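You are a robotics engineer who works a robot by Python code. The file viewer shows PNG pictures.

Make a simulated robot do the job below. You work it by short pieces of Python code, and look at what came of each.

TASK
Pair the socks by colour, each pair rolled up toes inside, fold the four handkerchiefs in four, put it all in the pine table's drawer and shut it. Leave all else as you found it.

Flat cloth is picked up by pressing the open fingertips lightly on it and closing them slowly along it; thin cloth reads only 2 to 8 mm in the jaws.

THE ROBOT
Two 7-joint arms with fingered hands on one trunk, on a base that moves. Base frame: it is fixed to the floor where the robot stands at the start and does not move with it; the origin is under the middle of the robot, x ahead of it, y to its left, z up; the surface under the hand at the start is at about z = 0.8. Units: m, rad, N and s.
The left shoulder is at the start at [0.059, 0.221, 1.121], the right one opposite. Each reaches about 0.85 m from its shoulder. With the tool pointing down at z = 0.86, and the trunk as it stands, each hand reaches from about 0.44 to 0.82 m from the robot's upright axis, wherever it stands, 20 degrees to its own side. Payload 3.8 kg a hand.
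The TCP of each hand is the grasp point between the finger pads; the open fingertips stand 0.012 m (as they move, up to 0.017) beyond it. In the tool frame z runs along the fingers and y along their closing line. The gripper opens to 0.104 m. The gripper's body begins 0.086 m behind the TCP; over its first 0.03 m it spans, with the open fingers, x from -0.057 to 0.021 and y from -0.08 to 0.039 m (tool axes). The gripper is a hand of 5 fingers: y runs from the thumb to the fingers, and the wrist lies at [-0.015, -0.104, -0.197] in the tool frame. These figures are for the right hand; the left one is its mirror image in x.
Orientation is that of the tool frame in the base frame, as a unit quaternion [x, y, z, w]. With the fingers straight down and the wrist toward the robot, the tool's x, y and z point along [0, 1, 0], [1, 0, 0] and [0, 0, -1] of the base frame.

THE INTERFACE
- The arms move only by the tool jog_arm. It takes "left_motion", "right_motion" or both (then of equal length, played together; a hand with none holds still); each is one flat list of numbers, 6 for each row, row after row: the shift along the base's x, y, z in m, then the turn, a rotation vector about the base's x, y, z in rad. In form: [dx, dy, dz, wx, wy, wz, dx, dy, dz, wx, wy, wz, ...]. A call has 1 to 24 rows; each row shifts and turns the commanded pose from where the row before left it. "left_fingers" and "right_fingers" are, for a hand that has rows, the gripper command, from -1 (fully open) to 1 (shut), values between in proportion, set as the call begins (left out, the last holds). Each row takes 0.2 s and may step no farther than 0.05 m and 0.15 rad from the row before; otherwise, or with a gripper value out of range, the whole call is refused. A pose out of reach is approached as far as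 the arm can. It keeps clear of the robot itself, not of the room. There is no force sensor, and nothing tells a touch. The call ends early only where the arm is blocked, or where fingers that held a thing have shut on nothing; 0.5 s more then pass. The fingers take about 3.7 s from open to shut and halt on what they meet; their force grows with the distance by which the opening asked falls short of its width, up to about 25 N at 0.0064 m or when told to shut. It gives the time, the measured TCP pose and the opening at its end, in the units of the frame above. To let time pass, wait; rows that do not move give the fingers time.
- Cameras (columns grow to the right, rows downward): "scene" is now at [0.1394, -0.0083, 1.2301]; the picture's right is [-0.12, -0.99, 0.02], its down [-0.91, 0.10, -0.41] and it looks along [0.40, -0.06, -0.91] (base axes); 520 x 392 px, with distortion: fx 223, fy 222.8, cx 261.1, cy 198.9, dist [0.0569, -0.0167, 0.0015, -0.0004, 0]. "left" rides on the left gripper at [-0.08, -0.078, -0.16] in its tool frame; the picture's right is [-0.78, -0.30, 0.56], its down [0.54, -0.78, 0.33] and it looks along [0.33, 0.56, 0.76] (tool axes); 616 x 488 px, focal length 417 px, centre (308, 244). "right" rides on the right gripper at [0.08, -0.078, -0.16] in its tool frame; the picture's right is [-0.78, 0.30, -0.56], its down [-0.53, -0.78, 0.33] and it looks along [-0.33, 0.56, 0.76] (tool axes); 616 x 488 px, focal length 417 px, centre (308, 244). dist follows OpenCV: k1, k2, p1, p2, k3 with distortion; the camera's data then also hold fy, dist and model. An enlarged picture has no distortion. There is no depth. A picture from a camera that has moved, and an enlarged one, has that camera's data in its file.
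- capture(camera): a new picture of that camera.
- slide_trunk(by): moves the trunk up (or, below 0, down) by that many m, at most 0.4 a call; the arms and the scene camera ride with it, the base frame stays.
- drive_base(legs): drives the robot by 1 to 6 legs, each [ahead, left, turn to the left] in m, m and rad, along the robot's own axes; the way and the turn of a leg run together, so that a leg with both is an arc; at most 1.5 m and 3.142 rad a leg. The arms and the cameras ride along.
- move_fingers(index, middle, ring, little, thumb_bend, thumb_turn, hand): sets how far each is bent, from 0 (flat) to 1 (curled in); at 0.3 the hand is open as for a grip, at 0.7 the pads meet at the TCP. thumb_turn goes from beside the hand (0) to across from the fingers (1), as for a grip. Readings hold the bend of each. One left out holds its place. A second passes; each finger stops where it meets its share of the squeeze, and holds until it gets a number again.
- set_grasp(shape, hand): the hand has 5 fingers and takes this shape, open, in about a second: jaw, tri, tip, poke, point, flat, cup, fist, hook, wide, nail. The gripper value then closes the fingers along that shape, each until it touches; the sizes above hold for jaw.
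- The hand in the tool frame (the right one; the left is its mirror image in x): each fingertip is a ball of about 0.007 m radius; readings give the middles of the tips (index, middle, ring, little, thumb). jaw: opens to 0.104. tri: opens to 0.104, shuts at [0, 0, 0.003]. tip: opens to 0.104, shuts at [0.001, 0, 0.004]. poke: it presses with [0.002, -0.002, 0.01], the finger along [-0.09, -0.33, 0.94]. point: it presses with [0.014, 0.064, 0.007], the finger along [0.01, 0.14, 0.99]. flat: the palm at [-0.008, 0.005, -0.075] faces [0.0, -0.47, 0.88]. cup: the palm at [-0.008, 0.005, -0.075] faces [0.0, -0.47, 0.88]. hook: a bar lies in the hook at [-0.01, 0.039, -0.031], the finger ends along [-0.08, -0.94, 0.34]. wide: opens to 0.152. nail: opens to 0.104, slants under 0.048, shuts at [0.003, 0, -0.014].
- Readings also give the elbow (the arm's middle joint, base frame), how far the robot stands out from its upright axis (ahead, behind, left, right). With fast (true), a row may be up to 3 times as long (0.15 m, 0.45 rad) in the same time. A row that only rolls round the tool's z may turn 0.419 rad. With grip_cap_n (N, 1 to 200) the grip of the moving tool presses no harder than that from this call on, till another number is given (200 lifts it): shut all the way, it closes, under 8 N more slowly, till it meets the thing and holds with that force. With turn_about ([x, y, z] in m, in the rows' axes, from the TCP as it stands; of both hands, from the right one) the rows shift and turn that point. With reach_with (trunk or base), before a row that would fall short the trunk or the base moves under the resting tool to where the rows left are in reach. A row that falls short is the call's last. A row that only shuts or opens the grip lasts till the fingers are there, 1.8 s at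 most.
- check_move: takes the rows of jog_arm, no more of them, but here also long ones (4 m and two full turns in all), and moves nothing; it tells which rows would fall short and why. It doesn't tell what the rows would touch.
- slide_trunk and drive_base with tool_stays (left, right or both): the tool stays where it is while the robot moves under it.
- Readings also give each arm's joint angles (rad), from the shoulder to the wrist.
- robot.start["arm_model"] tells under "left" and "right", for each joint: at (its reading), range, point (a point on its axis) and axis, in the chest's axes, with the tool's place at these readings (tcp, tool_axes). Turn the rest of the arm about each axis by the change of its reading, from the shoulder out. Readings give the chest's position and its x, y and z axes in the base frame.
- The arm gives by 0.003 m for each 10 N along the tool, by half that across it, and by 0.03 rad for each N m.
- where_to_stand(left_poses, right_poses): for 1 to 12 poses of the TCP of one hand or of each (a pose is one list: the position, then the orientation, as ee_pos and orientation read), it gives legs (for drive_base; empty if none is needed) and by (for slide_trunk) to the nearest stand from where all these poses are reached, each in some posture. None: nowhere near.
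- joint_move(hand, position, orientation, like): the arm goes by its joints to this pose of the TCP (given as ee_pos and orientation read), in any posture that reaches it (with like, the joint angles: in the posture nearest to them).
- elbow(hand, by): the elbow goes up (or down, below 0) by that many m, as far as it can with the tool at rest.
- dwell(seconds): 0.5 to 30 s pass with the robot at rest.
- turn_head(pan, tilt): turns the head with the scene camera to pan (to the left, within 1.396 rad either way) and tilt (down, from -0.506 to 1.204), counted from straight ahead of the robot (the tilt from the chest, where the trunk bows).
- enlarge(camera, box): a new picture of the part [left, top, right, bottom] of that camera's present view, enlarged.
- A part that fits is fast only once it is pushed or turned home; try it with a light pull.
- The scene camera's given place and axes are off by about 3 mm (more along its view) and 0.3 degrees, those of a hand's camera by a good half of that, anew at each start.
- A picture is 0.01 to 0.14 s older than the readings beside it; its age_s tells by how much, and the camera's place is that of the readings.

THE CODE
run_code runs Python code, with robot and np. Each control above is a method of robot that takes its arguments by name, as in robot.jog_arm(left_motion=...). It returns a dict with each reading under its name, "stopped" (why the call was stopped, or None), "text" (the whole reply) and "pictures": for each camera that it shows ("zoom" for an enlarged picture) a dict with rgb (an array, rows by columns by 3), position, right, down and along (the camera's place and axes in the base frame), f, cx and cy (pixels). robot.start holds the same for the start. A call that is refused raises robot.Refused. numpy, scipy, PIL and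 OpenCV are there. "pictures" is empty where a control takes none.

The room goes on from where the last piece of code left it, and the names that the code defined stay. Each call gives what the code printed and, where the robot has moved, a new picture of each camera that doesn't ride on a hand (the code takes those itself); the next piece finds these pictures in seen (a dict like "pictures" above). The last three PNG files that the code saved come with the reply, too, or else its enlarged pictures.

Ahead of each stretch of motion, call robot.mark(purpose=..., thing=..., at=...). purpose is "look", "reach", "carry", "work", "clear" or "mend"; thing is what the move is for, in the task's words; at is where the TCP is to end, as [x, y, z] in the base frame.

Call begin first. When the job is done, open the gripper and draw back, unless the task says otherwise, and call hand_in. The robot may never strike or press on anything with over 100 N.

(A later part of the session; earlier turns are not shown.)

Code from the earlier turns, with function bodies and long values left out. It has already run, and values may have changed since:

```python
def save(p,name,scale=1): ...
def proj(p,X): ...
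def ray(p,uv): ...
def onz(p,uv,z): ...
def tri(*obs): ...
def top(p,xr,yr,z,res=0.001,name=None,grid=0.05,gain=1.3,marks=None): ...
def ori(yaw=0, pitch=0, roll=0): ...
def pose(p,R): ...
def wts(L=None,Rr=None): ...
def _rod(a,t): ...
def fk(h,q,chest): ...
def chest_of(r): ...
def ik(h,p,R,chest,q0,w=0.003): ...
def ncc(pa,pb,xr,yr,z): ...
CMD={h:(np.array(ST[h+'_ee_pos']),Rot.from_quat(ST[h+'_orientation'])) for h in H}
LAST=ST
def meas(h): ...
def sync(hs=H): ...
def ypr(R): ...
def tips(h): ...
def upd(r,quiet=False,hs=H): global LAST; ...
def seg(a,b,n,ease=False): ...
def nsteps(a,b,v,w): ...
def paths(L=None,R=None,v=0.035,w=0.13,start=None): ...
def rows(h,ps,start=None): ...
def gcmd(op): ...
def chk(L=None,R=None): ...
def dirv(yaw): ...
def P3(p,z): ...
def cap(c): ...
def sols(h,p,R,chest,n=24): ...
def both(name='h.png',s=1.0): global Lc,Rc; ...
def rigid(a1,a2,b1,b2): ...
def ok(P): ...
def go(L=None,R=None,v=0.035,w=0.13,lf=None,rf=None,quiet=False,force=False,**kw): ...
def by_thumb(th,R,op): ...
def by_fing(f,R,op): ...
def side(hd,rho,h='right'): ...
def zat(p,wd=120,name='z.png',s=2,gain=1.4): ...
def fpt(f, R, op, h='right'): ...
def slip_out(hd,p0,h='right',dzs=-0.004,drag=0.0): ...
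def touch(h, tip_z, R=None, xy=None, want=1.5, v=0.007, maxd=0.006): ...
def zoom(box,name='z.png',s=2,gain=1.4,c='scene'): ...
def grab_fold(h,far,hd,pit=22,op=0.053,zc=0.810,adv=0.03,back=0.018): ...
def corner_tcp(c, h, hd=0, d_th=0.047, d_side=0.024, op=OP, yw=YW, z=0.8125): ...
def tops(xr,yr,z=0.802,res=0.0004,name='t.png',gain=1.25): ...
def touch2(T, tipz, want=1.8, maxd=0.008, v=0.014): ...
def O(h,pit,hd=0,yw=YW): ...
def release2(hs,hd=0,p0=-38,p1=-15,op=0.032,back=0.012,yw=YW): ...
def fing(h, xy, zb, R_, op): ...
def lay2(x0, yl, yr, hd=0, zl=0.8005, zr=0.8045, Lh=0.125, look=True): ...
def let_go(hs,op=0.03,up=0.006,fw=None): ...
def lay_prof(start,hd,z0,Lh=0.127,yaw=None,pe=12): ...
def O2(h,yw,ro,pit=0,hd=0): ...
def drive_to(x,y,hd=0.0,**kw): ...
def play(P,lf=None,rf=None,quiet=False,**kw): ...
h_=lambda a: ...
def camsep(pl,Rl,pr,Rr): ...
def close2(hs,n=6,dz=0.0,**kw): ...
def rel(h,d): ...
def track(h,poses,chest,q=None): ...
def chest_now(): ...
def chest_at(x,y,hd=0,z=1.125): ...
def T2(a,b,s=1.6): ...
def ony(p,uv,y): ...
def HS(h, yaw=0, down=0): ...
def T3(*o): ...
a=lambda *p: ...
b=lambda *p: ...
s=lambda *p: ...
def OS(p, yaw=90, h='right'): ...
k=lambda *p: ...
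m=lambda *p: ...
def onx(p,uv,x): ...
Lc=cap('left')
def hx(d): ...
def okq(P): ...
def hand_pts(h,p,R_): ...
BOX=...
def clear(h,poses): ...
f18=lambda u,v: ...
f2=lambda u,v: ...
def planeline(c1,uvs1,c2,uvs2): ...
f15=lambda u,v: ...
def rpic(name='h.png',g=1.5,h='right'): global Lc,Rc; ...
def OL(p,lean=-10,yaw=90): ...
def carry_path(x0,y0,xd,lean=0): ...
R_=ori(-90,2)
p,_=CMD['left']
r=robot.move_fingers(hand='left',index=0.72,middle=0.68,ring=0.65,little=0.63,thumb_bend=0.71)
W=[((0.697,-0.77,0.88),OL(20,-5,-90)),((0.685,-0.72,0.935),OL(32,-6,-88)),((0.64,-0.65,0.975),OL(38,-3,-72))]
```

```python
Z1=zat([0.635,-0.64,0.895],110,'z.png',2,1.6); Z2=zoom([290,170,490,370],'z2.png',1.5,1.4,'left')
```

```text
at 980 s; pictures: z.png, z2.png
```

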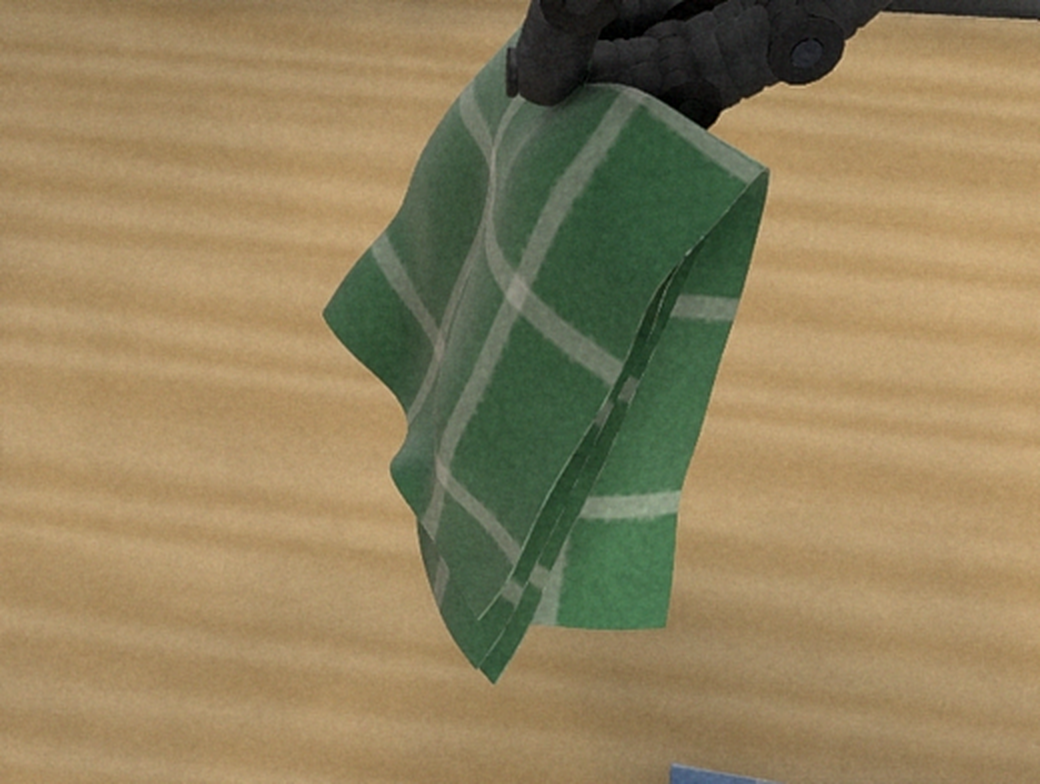

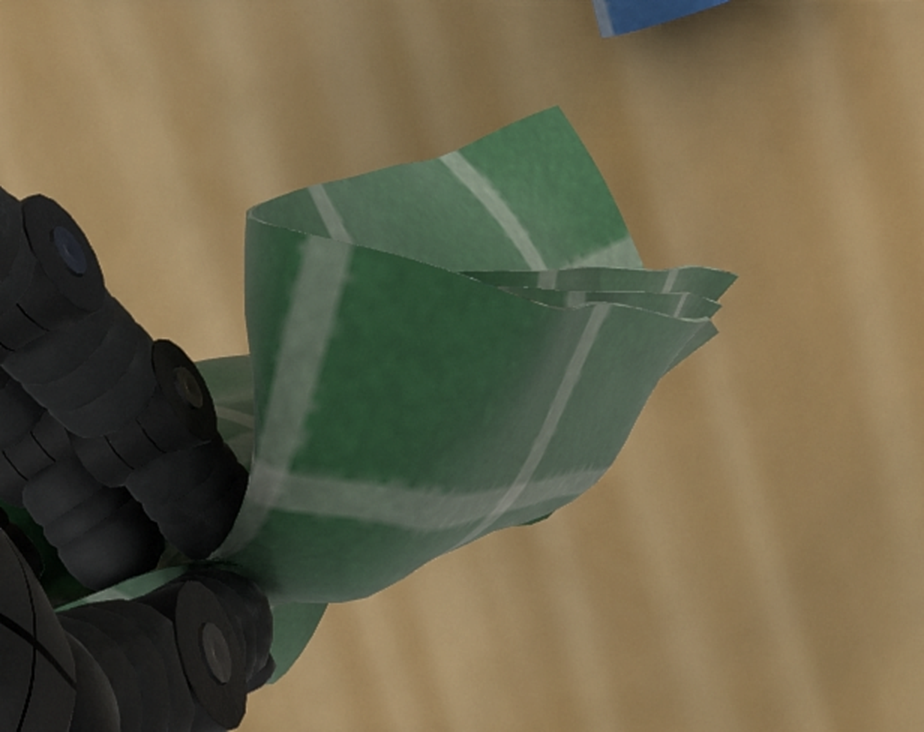

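```python
W=[((0.56,-0.52,0.995),OL(38,0,-42)),((0.48,-0.35,1.005),OL(38,0,2)),((0.37,-0.18,0.99),OL(38,-4,48)),((0.27,-0.08,0.955),OL(40,-8,82)),((0.26,-0.07,0.90),OL(40,-10,90))]
WW=[((0.26,-0.072,0.815),OL(40)),((0.265,-0.052,0.785),OL(40)),((0.275,-0.015,0.755),OL(40)),((0.282,0.015,0.722),OL(38)),((0.285,0.045,0.686),OL(35))]
print(okq({'left':W+WW})[1][:200],clear('left',WW))
go(L=W,v=0.03,w=0.12); print(LAST['left_opening'],LAST['left_bend'],LAST['left_joint angles'])
rpic(g=1.3,h='left')
```

```text
every row is in reach
left fingertips at the last pose, as now bent (base frame): [[0.293, 0.049, 0.681], [0.277, 0.051, 0.674], [0.26, 0.057, 0.672], [0.244, 0.067, 0.677], [0.286, 0.036, 0.688]] [('top', 0.047), ('top', 0.044), ('top', 0.039), ('top', 0.041), ('lwall', 0.016)]
L [ 0.2607 -0.0694  0.8988] ypr [ 81.8  39.4 -12.8] err mm [ 0.7  0.6 -1.2] op 0.0006 tipz [0.8875 0.8807 0.8777 0.8826 0.8944]
t 986.1 base [0.0998, -0.6714, 0.0] chest [0.1231, -0.6706, 1.1243]
0.0006 [0.71, 0.68, 0.65, 0.63, 0.68, 1.0] [1.869, 2.438, -1.604, 1.812, 1.637, -1.529, 0.941]
at 986 s; pictures: scene, h.png
```

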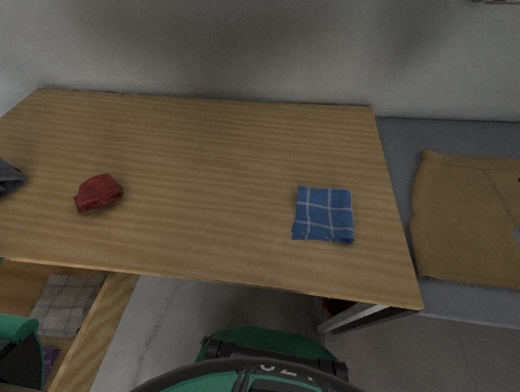

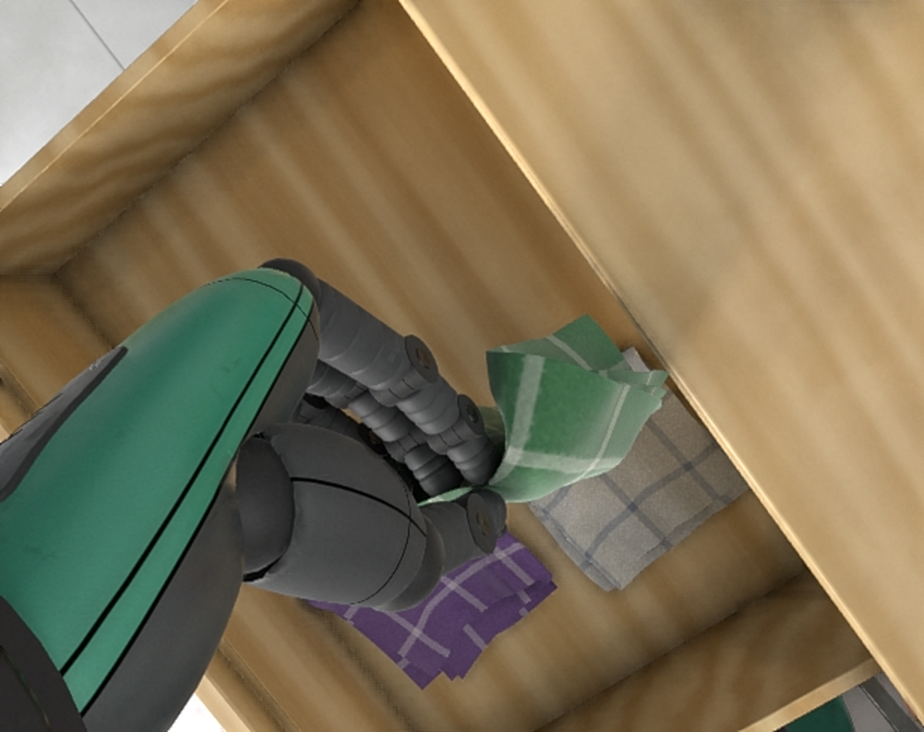

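```python
for nm,uv,z_ in [('floor front-left',(57,275),0.665),('floor left',(355,5),0.665),('lwall top',(5,210),0.765),('lwall top',(225,2),0.765),('edge',(405,5),0.801),('edge',(680,385),0.801),('white far-left',(635,350),0.68),('white near-left',(530,505),0.675),('low corner',(668,373),0.765),('bottom layer corner',(588,316),0.78)]:
    print(nm,onz(Lc,f15(*uv),z_).round(3))
```

```text
floor front-left [0.04  0.164 0.665]
floor left [0.318 0.172 0.665]
lwall top [0.103 0.162 0.765]
lwall top [0.265 0.166 0.765]
edge [0.332 0.094 0.801]
edge [ 0.335 -0.108  0.801]
white far-left [ 0.336 -0.109  0.68 ]
white near-left [ 0.221 -0.158  0.675]
low corner [ 0.337 -0.11   0.765]
bottom layer corner [ 0.321 -0.062  0.78 ]
at 986 s; pictures: none, as the robot has not moved
```

```python
BOX['lwall']=((0.04,0.163,0.655),(0.4,0.178,0.768))
W=[((0.258,-0.047,0.85),OL(40)),((0.26,-0.047,0.812),OL(40)),((0.264,-0.03,0.785),OL(40)),((0.27,0.0,0.756),OL(39)),((0.275,0.025,0.725),OL(37))]
print(clear('left',W))
go(L=W,v=[0.022,0.018,0.014,0.014,0.014])
rpic(g=1.4,h='left')
```

```text
[('top', 0.055), ('top', 0.047), ('top', 0.045), ('top', 0.043), ('lwall', 0.039)]
L [0.2757 0.0259 0.7236] ypr [ 82.5  36.7 -12.4] err mm [ 0.7  0.9 -1.4] op 0.0006 tipz [0.7124 0.7057 0.703  0.7083 0.7188]
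t 990.9 base [0.0998, -0.6714, 0.0] chest [0.1232, -0.6705, 1.1239]
at 991 s; pictures: scene, h.png
```

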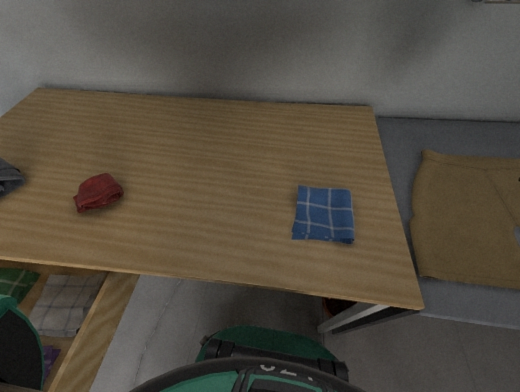

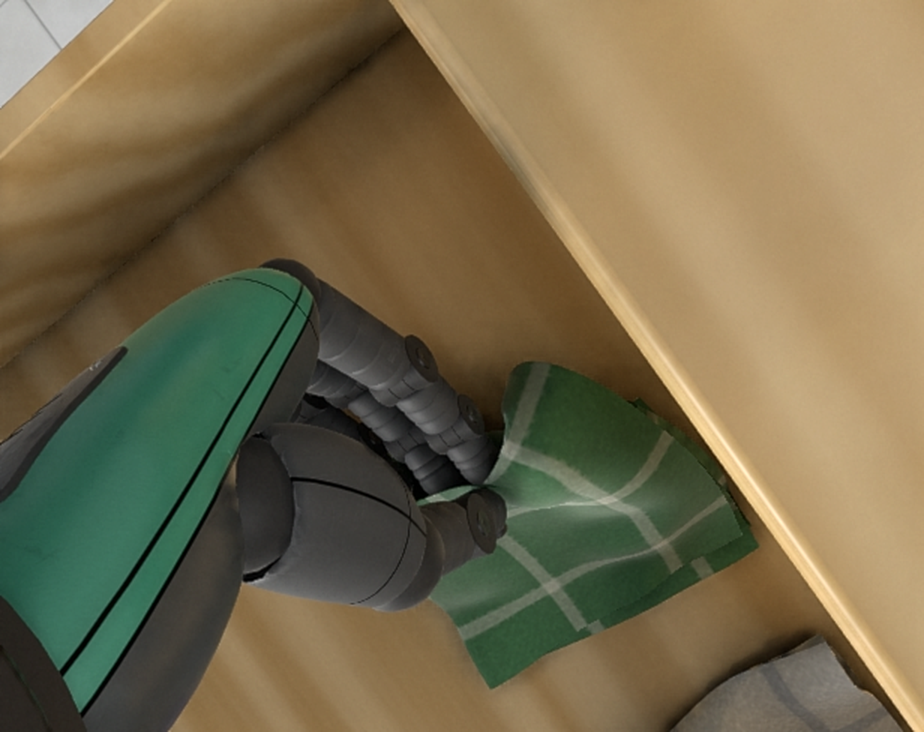

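```python
Z2=zoom([300,210,540,470],'z2.png',1.6,1.6,'left'); top(Lc,(0.17,0.40),(-0.13,0.12),0.668,0.0003,'t.png',gain=1.7,marks=[t[:2] for t in tips('left')])
```

```text
at 991 s; pictures: z2.png, t.png
```

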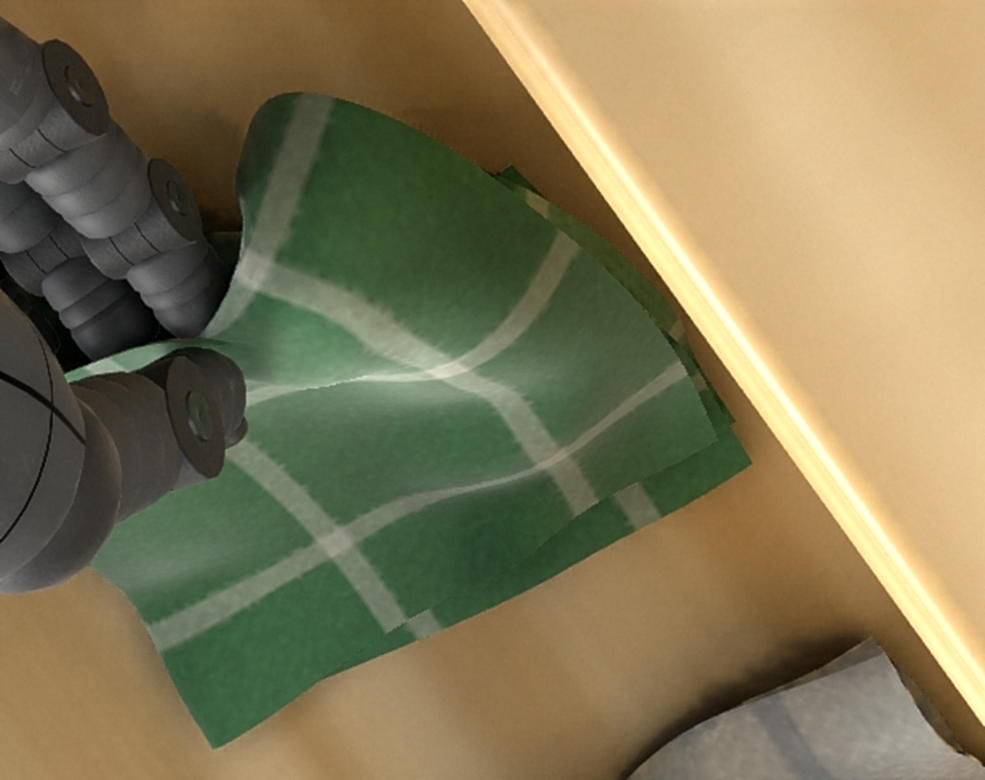

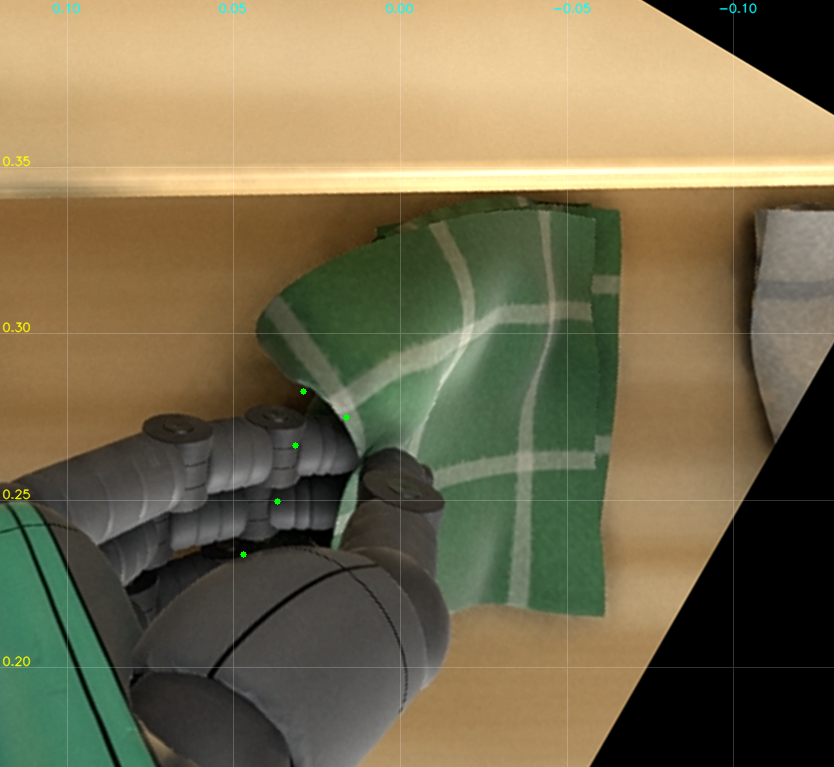

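```python
Z2=zoom([405,245,515,375],'z2.png',1.6,1.9,'left'); Z1=zoom([0,245,90,315],'z.png',2,2.2)
```

```text
at 991 s; pictures: z2.png, z.png
```

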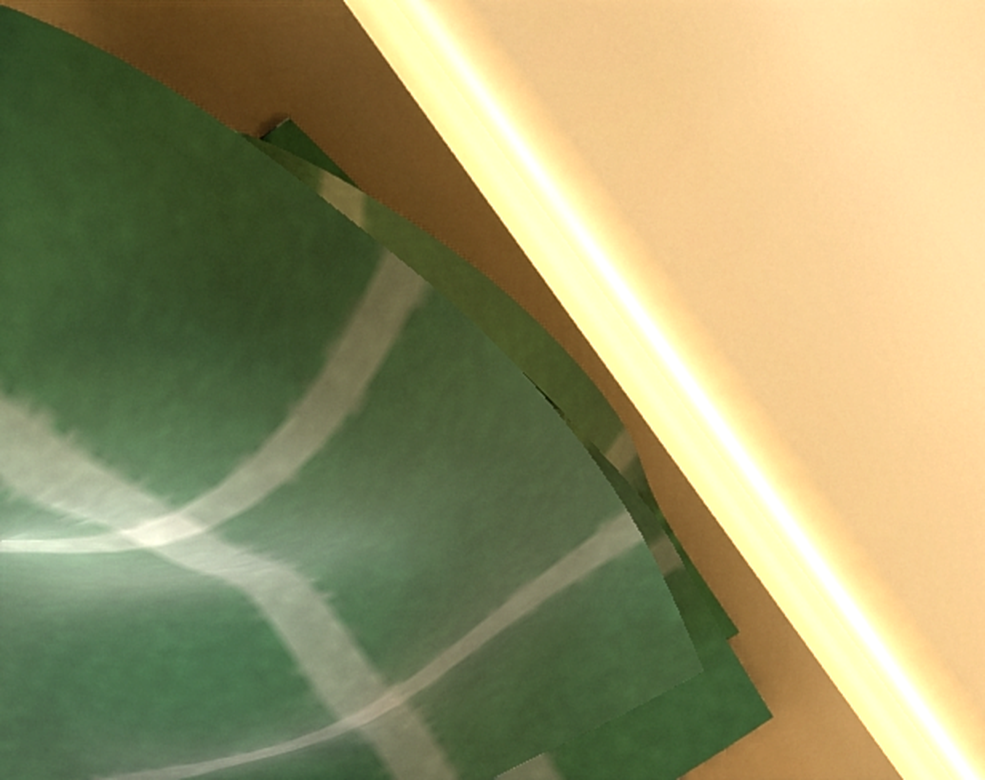

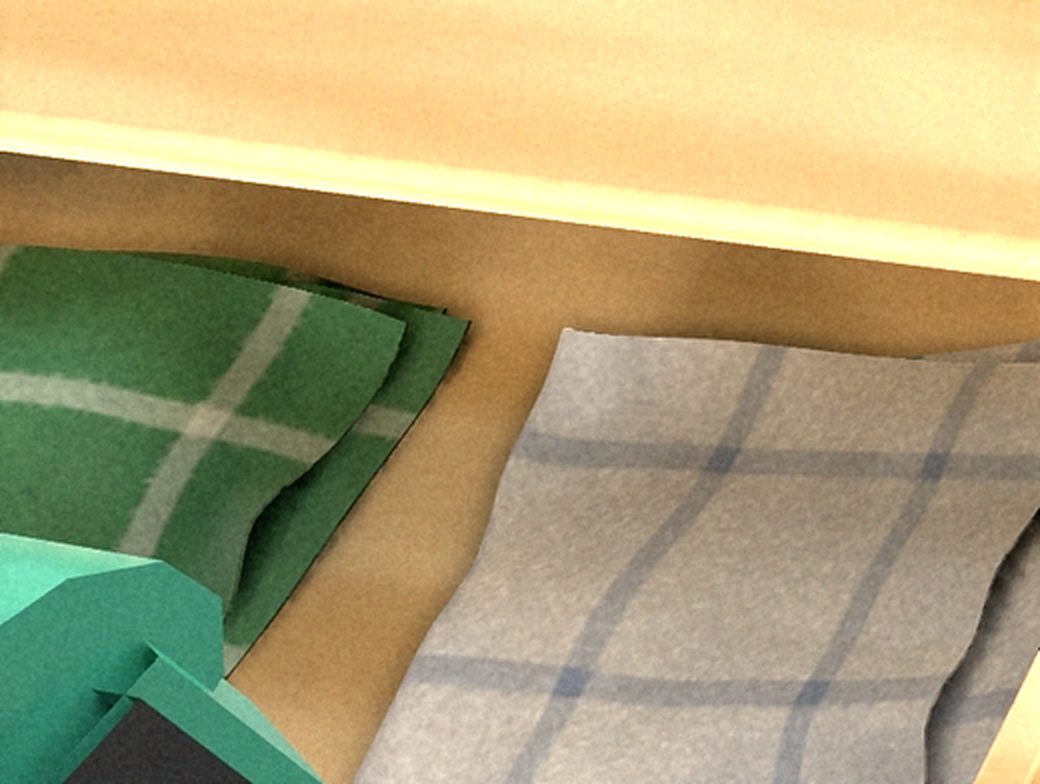

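```python
robot.mark(purpose='mend',thing='green handkerchief',at=[0.27,0.09,0.684])
W=[((0.272,0.034,0.75),OL(37)),((0.268,0.055,0.766),OL(36))]
print(clear('left',W))
go(L=W,v=0.011)
Z2=zoom([300,180,560,470],'z2.png',1.6,1.6,'left'); Lc=cap('left'); top(Lc,(0.17,0.40),(-0.13,0.12),0.668,0.0003,'t.png',gain=1.7,marks=[t[:2] for t in tips('left')])
```

```text
[('top', 0.043), ('lwall', 0.038)]
L [0.2687 0.0553 0.7642] ypr [ 82.6  35.9 -12.3] err mm [ 0.7  0.3 -1.8] op 0.0006 tipz [0.7531 0.7464 0.7438 0.7493 0.7592]
t 992.5 base [0.0998, -0.6715, 0.0] chest [0.1232, -0.6705, 1.1239]
at 993 s; pictures: scene, z2.png, t.png
```

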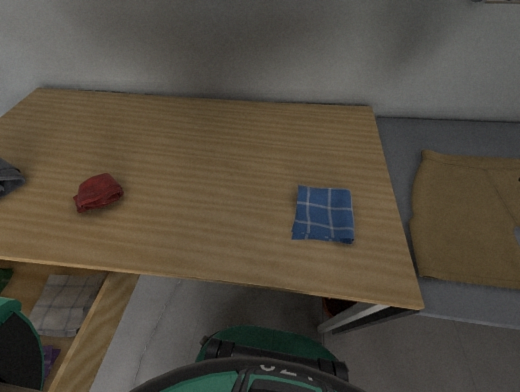

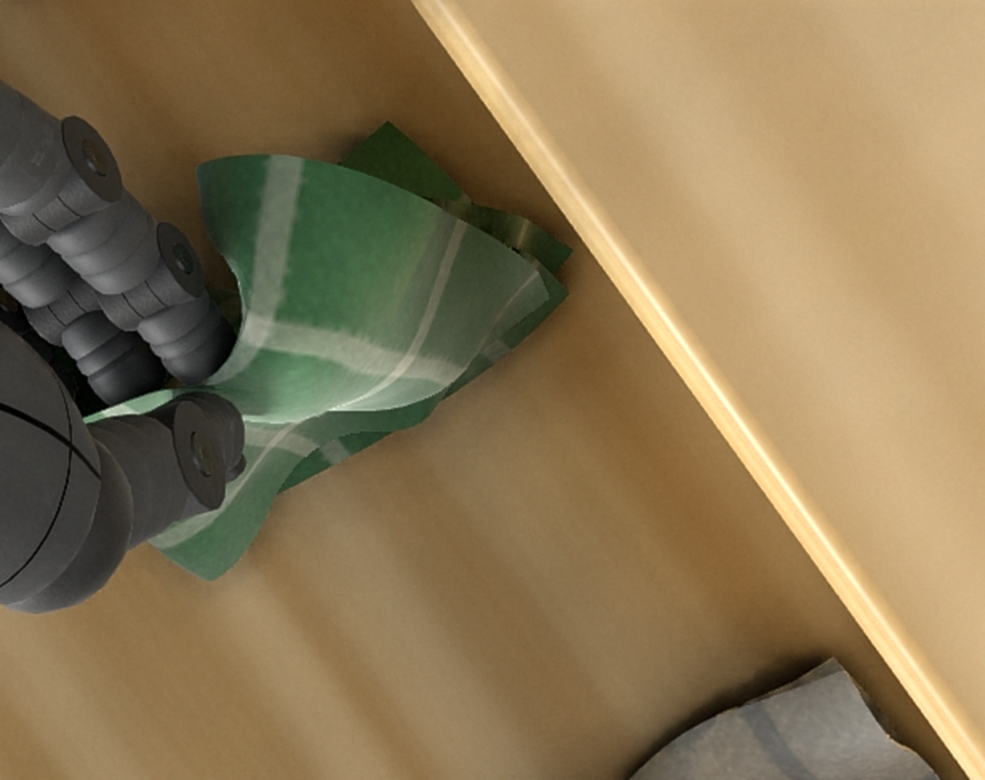

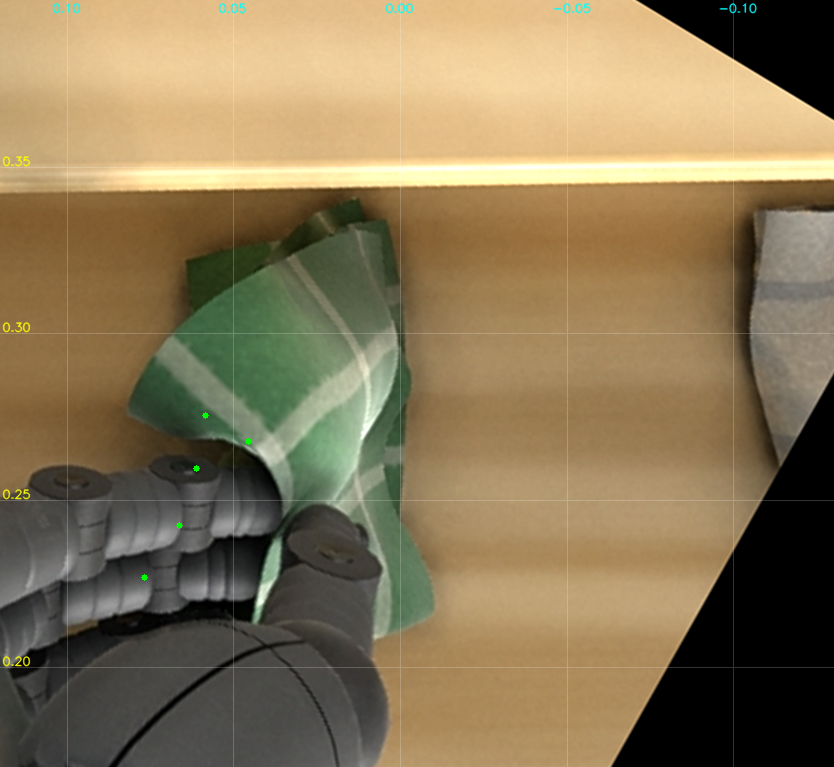

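```python
W=[((0.262,0.05,0.80),OL(40,-12)),((0.258,0.02,0.835),OL(46,-15,85)),((0.255,-0.085,0.845),OL(55,-18,78))]
print(clear('left',W))
go(L=W,v=0.018,w=0.08); print(LAST['left_opening'],LAST['left_bend'],LAST['left_joint angles'])
rpic(g=1.4,h='left'); Z1=zoom([0,200,130,320],'z.png',2,1.8)
```

```text
[('top', 0.044), ('top', 0.047), ('top', 0.052)]
L [ 0.2564 -0.0841  0.8437] ypr [ 57.3  47.9 -26.3] err mm [ 1.4  0.9 -1.3] op 0.0006 tipz [0.8329 0.8237 0.8177 0.8184 0.8408]
t 995.4 base [0.0998, -0.6715, 0.0] chest [0.1228, -0.6706, 1.1252]
0.0006 [0.71, 0.68, 0.65, 0.63, 0.68, 1.0] [2.03, 2.374, -1.827, 1.593, 1.749, -1.56, 0.553]
at 996 s; pictures: scene, h.png, z.png
```

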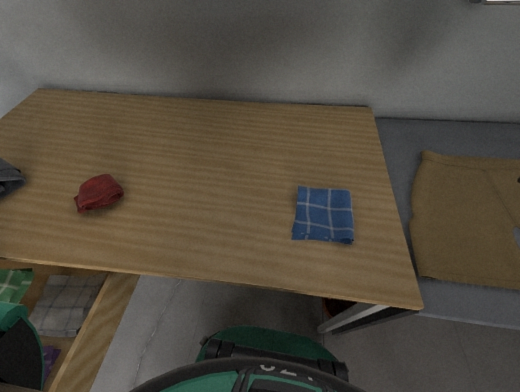

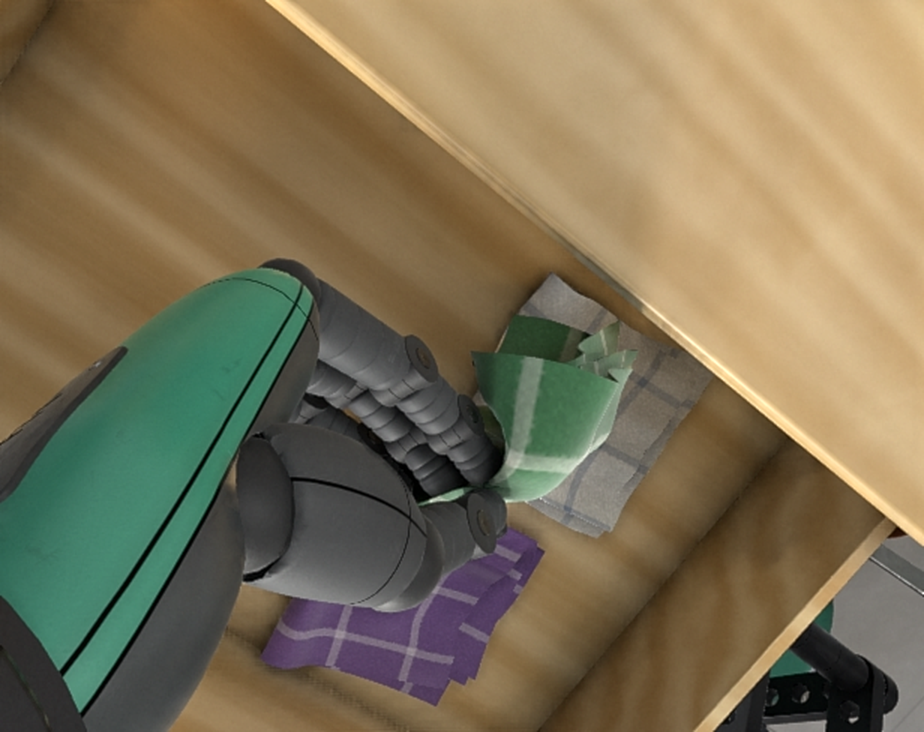

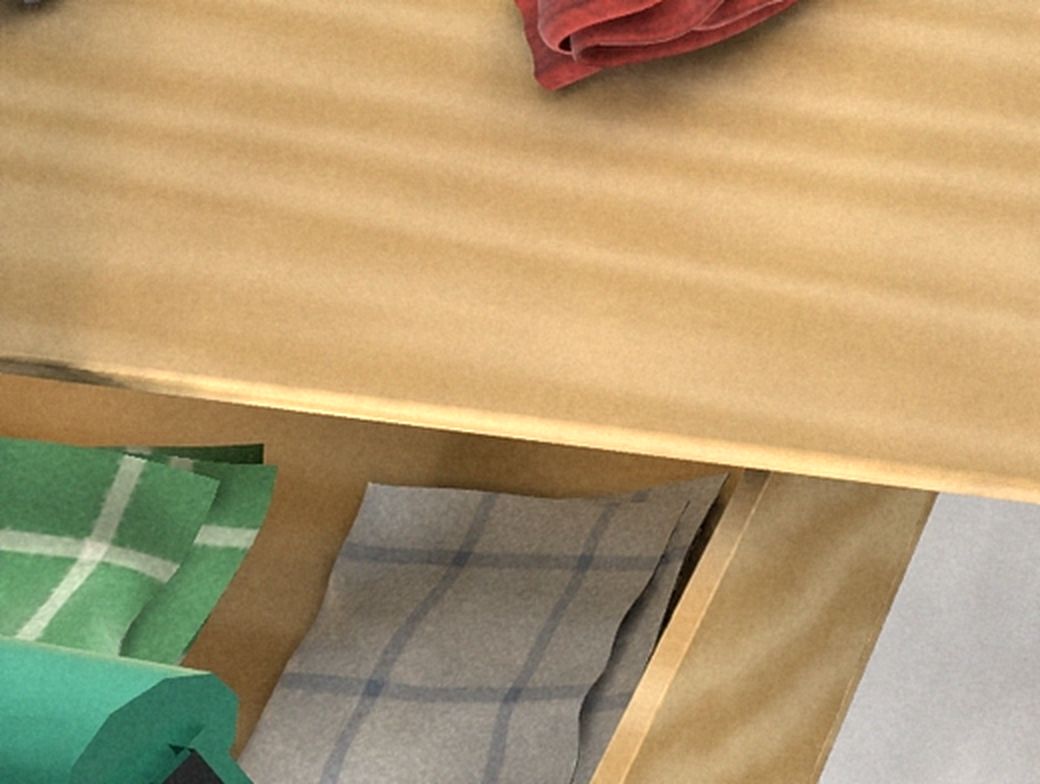

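```python
Z2=zoom([295,190,445,345],'z2.png',1.6,1.7,'left'); print(Z2['position'])
```

```text
[ 0.3005 -0.0169  1.0208]
at 998 s; pictures: z2.png
```

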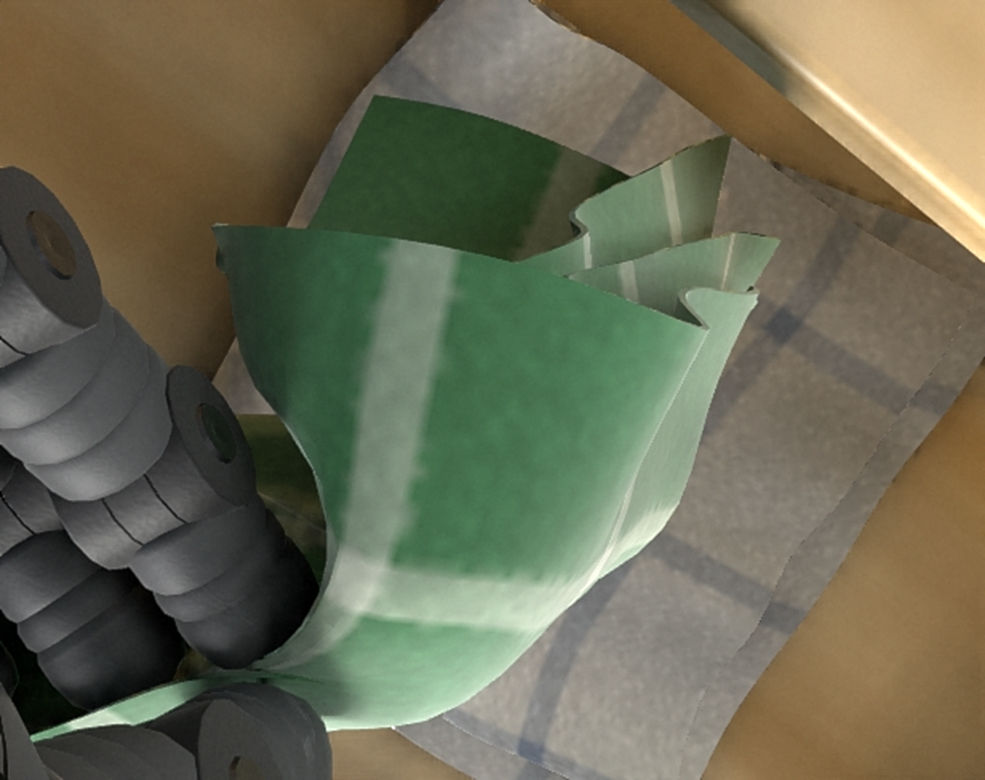

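```python
W=[((0.235,-0.03,0.855),OL(36,-8,88)),((0.215,0.0,0.86),OL(18,0,90))]
print(clear('left',W))
go(L=W,v=0.02,w=0.12); print(LAST['left_opening'],LAST['left_bend'],LAST['left_joint angles'])
rpic(g=1.4,h='left'); Z2=zoom([290,170,520,400],'z2.png',1.6,1.7,'left')
```

```text
[('top', 0.079), ('top', 0.104)]
L [0.2166 0.0008 0.8599] ypr [90.2 17.9 -0.1] err mm [ 1.6  0.8 -0.1] op 0.0006 tipz [0.849  0.8462 0.8481 0.8591 0.8519]
t 999.3 base [0.0998, -0.6715, 0.0] chest [0.1226, -0.6706, 1.1255]
0.0006 [0.71, 0.68, 0.65, 0.63, 0.68, 1.0] [1.834, 2.489, -1.691, 1.874, 1.206, -1.344, 1.005]
at 1000 s; pictures: scene, h.png, z2.png
```

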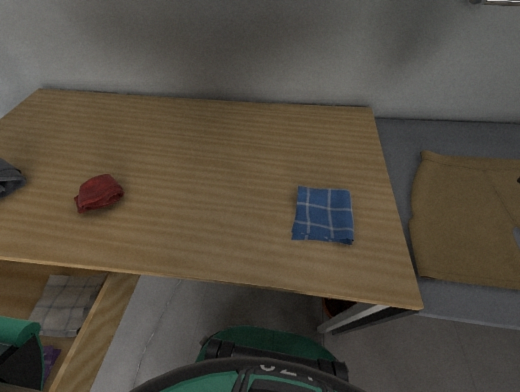

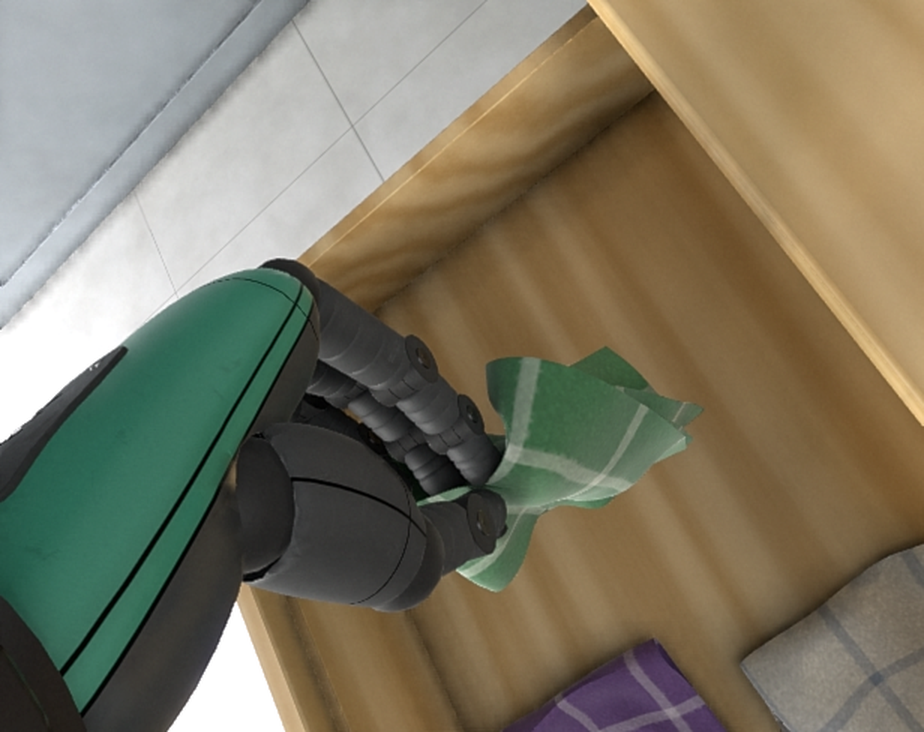

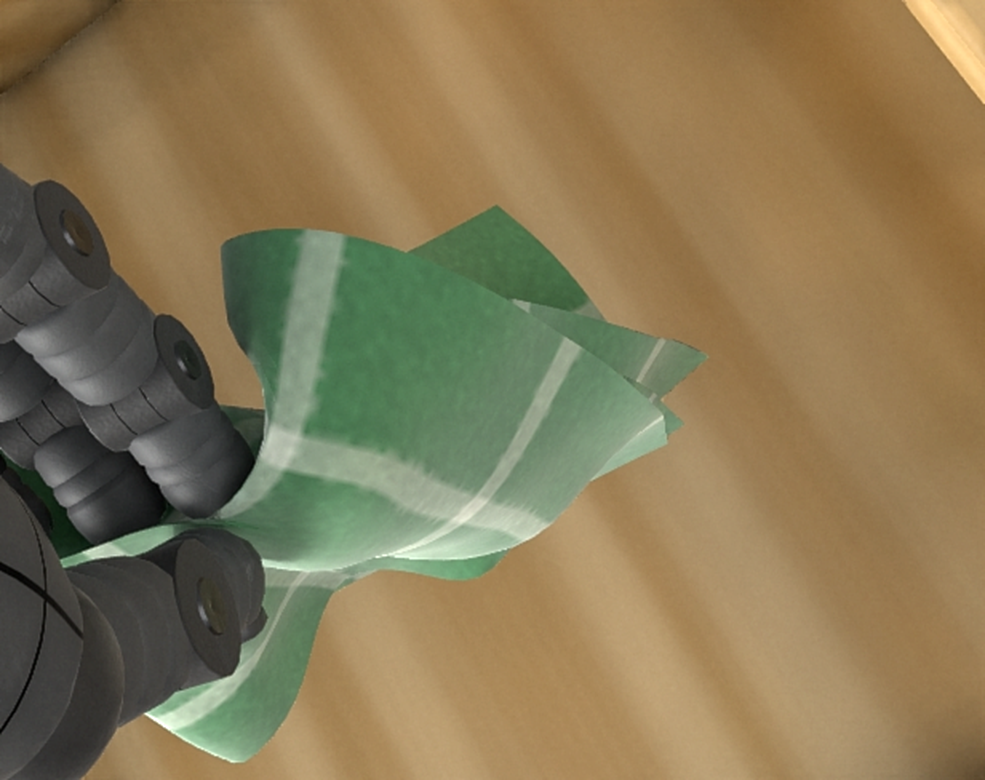

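```python
for uv in [(688,440),(703,408),(607,347),(497,590)]:
    print(uv,[onz(Lc,f15(*uv),z_).round(3).tolist() for z_ in (0.73,0.76)])
W=[((0.17,0.04,0.86),OL(-5,0)),((0.13,0.065,0.85),OL(-32,0))]
WW=[((0.13,0.06,0.812),OL(-32,0)),((0.13,0.035,0.787),OL(-32,0)),((0.13,0.0,0.758),OL(-32,0)),((0.13,-0.035,0.725),OL(-30,0)),((0.13,-0.07,0.684),OL(-24,0))]
print(okq({'left':W+WW})[1][:300],clear('left',W+WW)); track('left',W+WW,chest_now())
```

```text
(688, 440) [[0.262, -0.016, 0.73], [0.266, -0.017, 0.76]]
(703, 408) [[0.276, -0.007, 0.73], [0.278, -0.009, 0.76]]
(607, 347) [[0.253, 0.041, 0.73], [0.257, 0.035, 0.76]]
(497, 590) [[0.14, -0.036, 0.73], [0.155, -0.035, 0.76]]
every row is in reach
left fingertips at the last pose, as now bent (base frame): [[0.138, -0.063, 0.684], [0.121, -0.059, 0.683], [0.104, -0.057, 0.689], [0.089, -0.058, 0.701], [0.132, -0.076, 0.677]] [('front', 0.092), ('front', 0.05), ('front', 0.026), ('front', 0.025), ('front', 0.025), ('front', 0.025), ('front', 0.025)]
[0.17 0.04 0.86] [ 0.91  2.54 -1.73  2.04  0.78 -0.53  1.87] err 0.0007 elbow [ 0.009 -0.259  1.282]
[0.13  0.065 0.85 ] [ 1.22  2.54 -2.08  2.1  -0.19 -0.94  2.44] err 0.0002 elbow [-0.04  -0.262  1.22 ]
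[0.13  0.06  0.812] [ 1.3   2.46 -2.2   2.05 -0.26 -1.    2.49] err 0.0 elbow [-0.036 -0.246  1.194]
[0.13  0.035 0.787] [ 1.35  2.43 -2.3   2.07 -0.33 -1.08  2.53] err 0.0 elbow [-0.036 -0.241  1.179]
[0.13  0.    0.758] [ 1.43  2.39 -2.45  2.1  -0.4  -1.2   2.57] err 0.0 elbow [-0.036 -0.236  1.16 ]
[ 0.13  -0.035  0.725] [ 1.3   2.13 -2.54  2.11 -0.33 -1.36  2.82] err 0.0001 elbow [ 0.023 -0.194  1.159]
[ 0.13  -0.07   0.684] [ 1.17  1.93 -2.54  2.1  -0.21 -1.37  2.97] err 0.005 elbow [ 0.076 -0.17   1.145]
at 1001 s; pictures: scene
```

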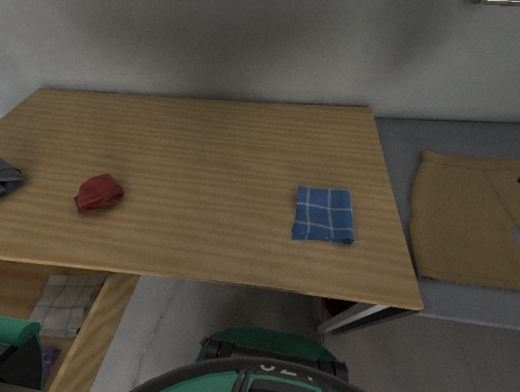

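```python
robot.mark(purpose='carry',thing='green handkerchief',at=[0.133,-0.07,0.684])
W=[((0.17,0.04,0.86),OL(-5,0)),((0.133,0.065,0.845),OL(-32,0))]
go(L=W,v=0.02,w=0.1); print(LAST['left_opening'],LAST['left_bend'],LAST['left_joint angles'],LAST['left_elbow'])
rpic(g=1.4,h='left'); Z2=zoom([270,170,520,420],'z2.png',1.6,1.7,'left'); print(Lc['position'])
```

```text
L [0.1346 0.0664 0.8438] ypr [ 89.9 -31.8   0. ] err mm [ 1.6  1.4 -1.2] op 0.0006 tipz [0.8378 0.8389 0.8439 0.8564 0.8287]
t 1003.4 base [0.0998, -0.6714, 0.0] chest [0.1227, -0.6703, 1.1257]
0.0006 [0.71, 0.68, 0.65, 0.63, 0.69, 1.0] [1.208, 2.503, -2.082, 2.087, -0.185, -0.949, 2.461] [-0.034, -0.255, 1.219]
[ 0.214  -0.085   0.9389]
at 1004 s; pictures: scene, h.png, z2.png
```

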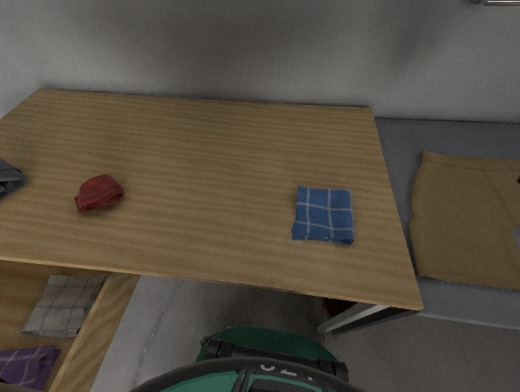

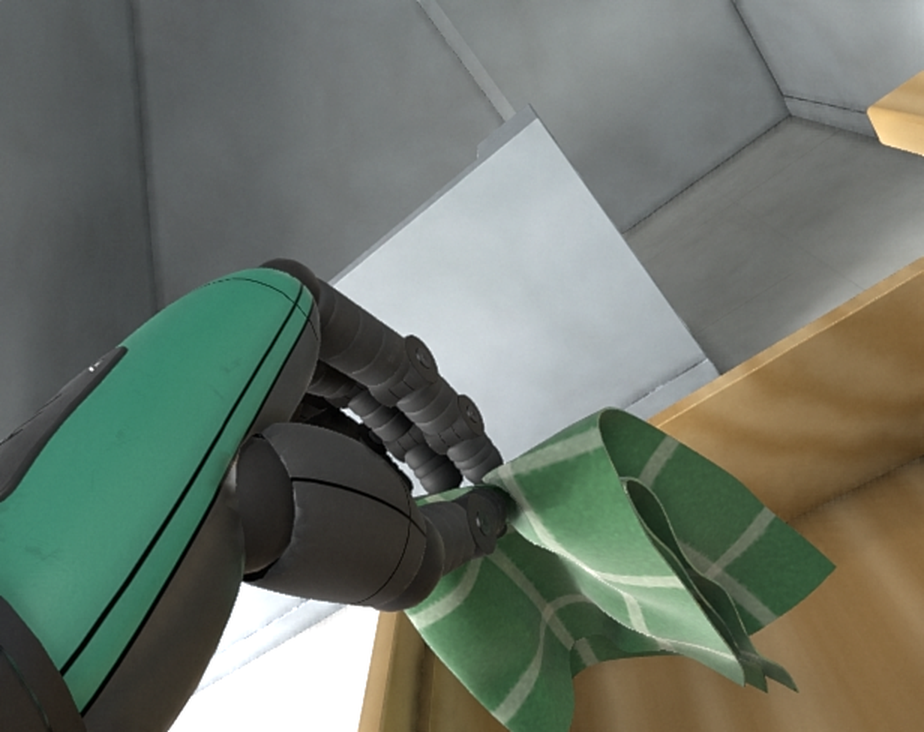

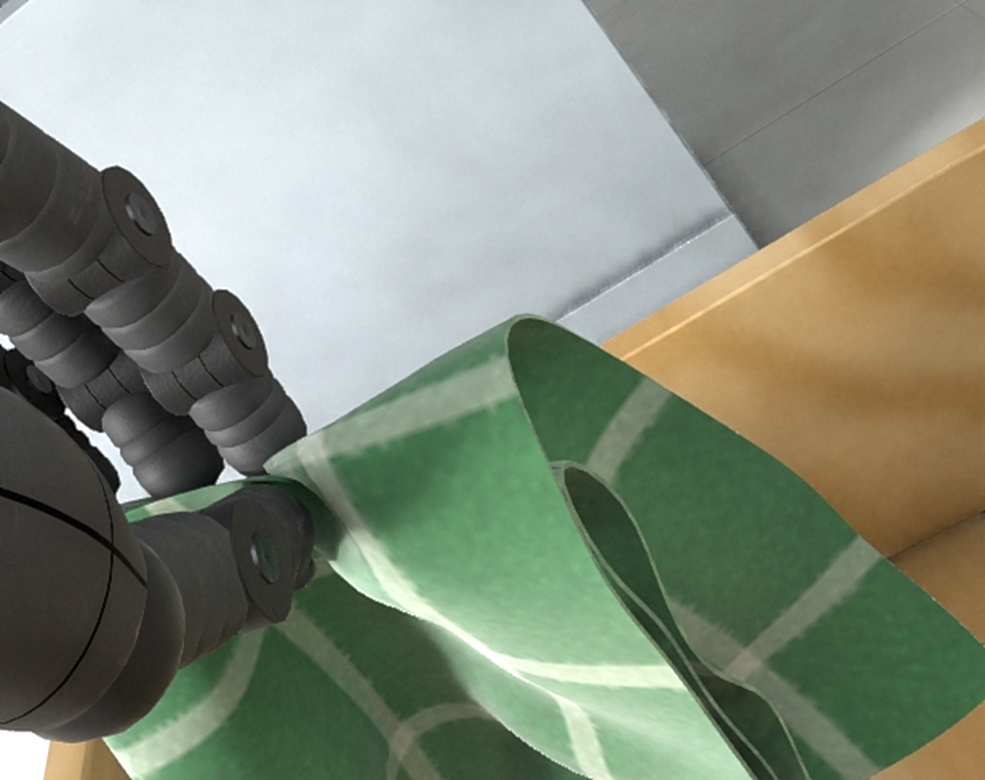

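```python
def at_dist(c,uv,P,L):
    d=ray(c,uv); d=d/np.linalg.norm(d); o=c['position']-P; b_=o@d; D=b_*b_-(o@o-L*L)
    if D<0: return (c['position']-b_*d).round(3),'closest',round(float(np.sqrt(o@o-b_*b_)),3)
    return [(c['position']+(-b_+s_*np.sqrt(D))*d).round(3).tolist() for s_ in (-1,1)]
P=(tips('left')[0]+tips('left')[4])/2; print(P)
for nm,uv,L in [('top',(745,685),0.13),('3rd',(767,692),0.14),('2nd',(797,690),0.14),('bottom',(835,568),0.13),('fold end',(606,408),0.06),('mid edge',(640,658),0.115),('near wing',(540,731),0.125)]:
    print(nm,at_dist(Lc,f15(*uv),P,L))
```

```text
[0.1374 0.0667 0.8403]
top [[0.197, -0.043, 0.875], [0.155, 0.063, 0.711]]
3rd [[0.201, -0.05, 0.883], [0.159, 0.063, 0.702]]
2nd [[0.203, -0.05, 0.882], [0.17, 0.059, 0.704]]
bottom [[0.211, -0.035, 0.875], [0.204, 0.078, 0.729]]
fold end [[0.186, 0.038, 0.86], [0.17, 0.11, 0.814]]
mid edge [[0.185, -0.033, 0.871], [0.123, 0.078, 0.727]]
near wing [[0.176, -0.045, 0.882], [0.077, 0.063, 0.731]]
at 1004 s; pictures: none, as the robot has not moved
```

```python
robot.mark(purpose='carry',thing='green handkerchief',at=[0.27,0.075,0.684])
W=[((0.20,-0.01,0.855),OL(-12,-6,86)),((0.262,-0.085,0.845),OL(2,-14,80)),((0.264,-0.085,0.82),OL(4,-14,80))]
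WW=[((0.264,-0.055,0.793),OL(6,-14,80)),((0.263,-0.02,0.778),OL(10,-14,80)),((0.262,0.02,0.764),OL(15,-14,82))]
W3=[((0.265,0.05,0.735),OL(20,-12,85)),((0.268,0.07,0.705),OL(20,-10,88)),((0.27,0.08,0.684),OL(18,-10,90))]
print(okq({'left':W+WW+W3})[1][:200],clear('left',W+WW+W3))
go(L=W,v=0.025,w=0.1,quiet=True); print(LAST['left_joint angles'])
rpic(g=1.4,h='left')
```

```text
every row is in reach
left fingertips at the last pose, as now bent (base frame): [[0.278, 0.086, 0.68], [0.262, 0.089, 0.674], [0.245, 0.094, 0.674], [0.228, 0.102, 0.681], [0.272, 0.071, 0.683]] [('front', 0.108), ('top', 0.058), ('top', 0.042), ('top', 0.04), ('top', 0.041), ('top', 0.047), ('lwall', 0.045), ('lwall', 0.026), ('lwall', 0.009)]
[0.632, 2.475, -1.665, 2.334, -0.012, -0.431, 2.859]
at 1007 s; pictures: scene, h.png
```

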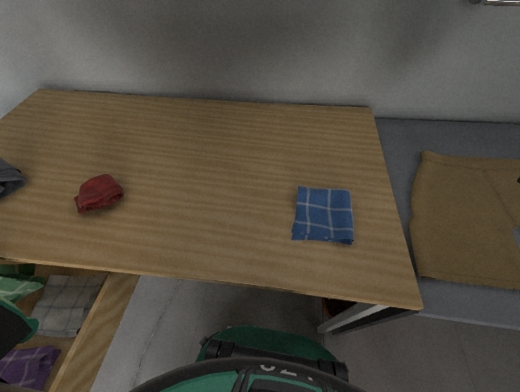

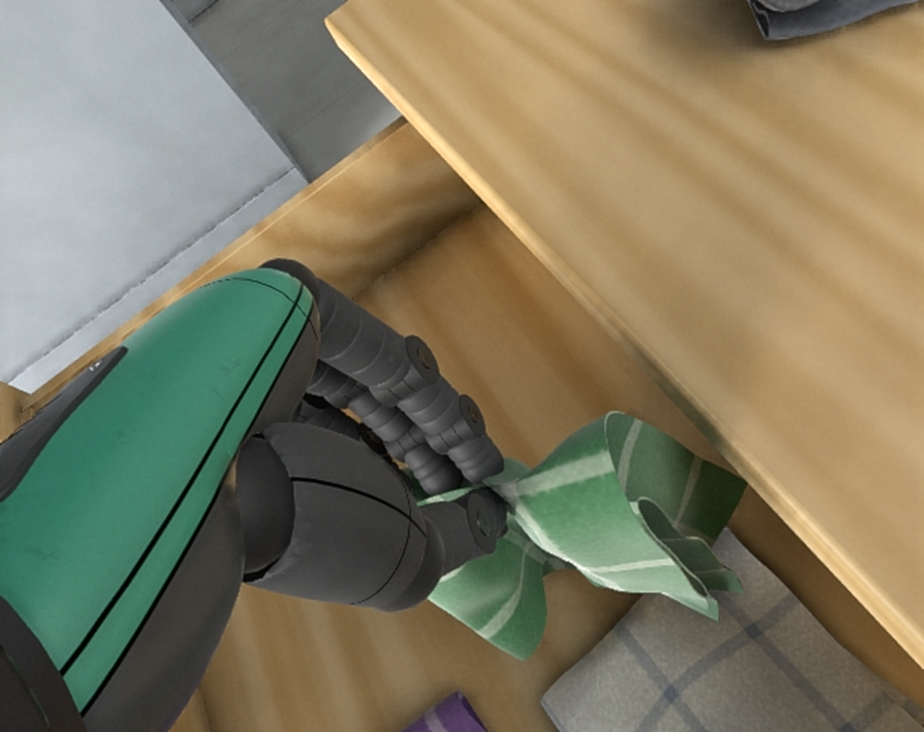

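```python
go(L=[((0.264,-0.083,0.822),OL(24,-12,84))],w=0.09); print(LAST['left_joint angles'])
rpic(g=1.4,h='left'); Z2=zoom([250,220,540,460],'z2.png',1.6,1.6,'left'); print(Lc['position'])
```

```text
L [ 0.2656 -0.0827  0.8212] ypr [ 79.   22.4 -12.9] err mm [ 1.6  0.3 -0.8] op 0.0006 tipz [0.8115 0.8047 0.8027 0.8097 0.8139]
t 1009.4 base [0.0998, -0.6715, 0.0] chest [0.1232, -0.6704, 1.1256]
[0.229, 2.459, -1.461, 2.082, 0.555, 0.166, 2.595]
[ 0.305  -0.0973  1.0118]
at 1010 s; pictures: scene, h.png, z2.png
```

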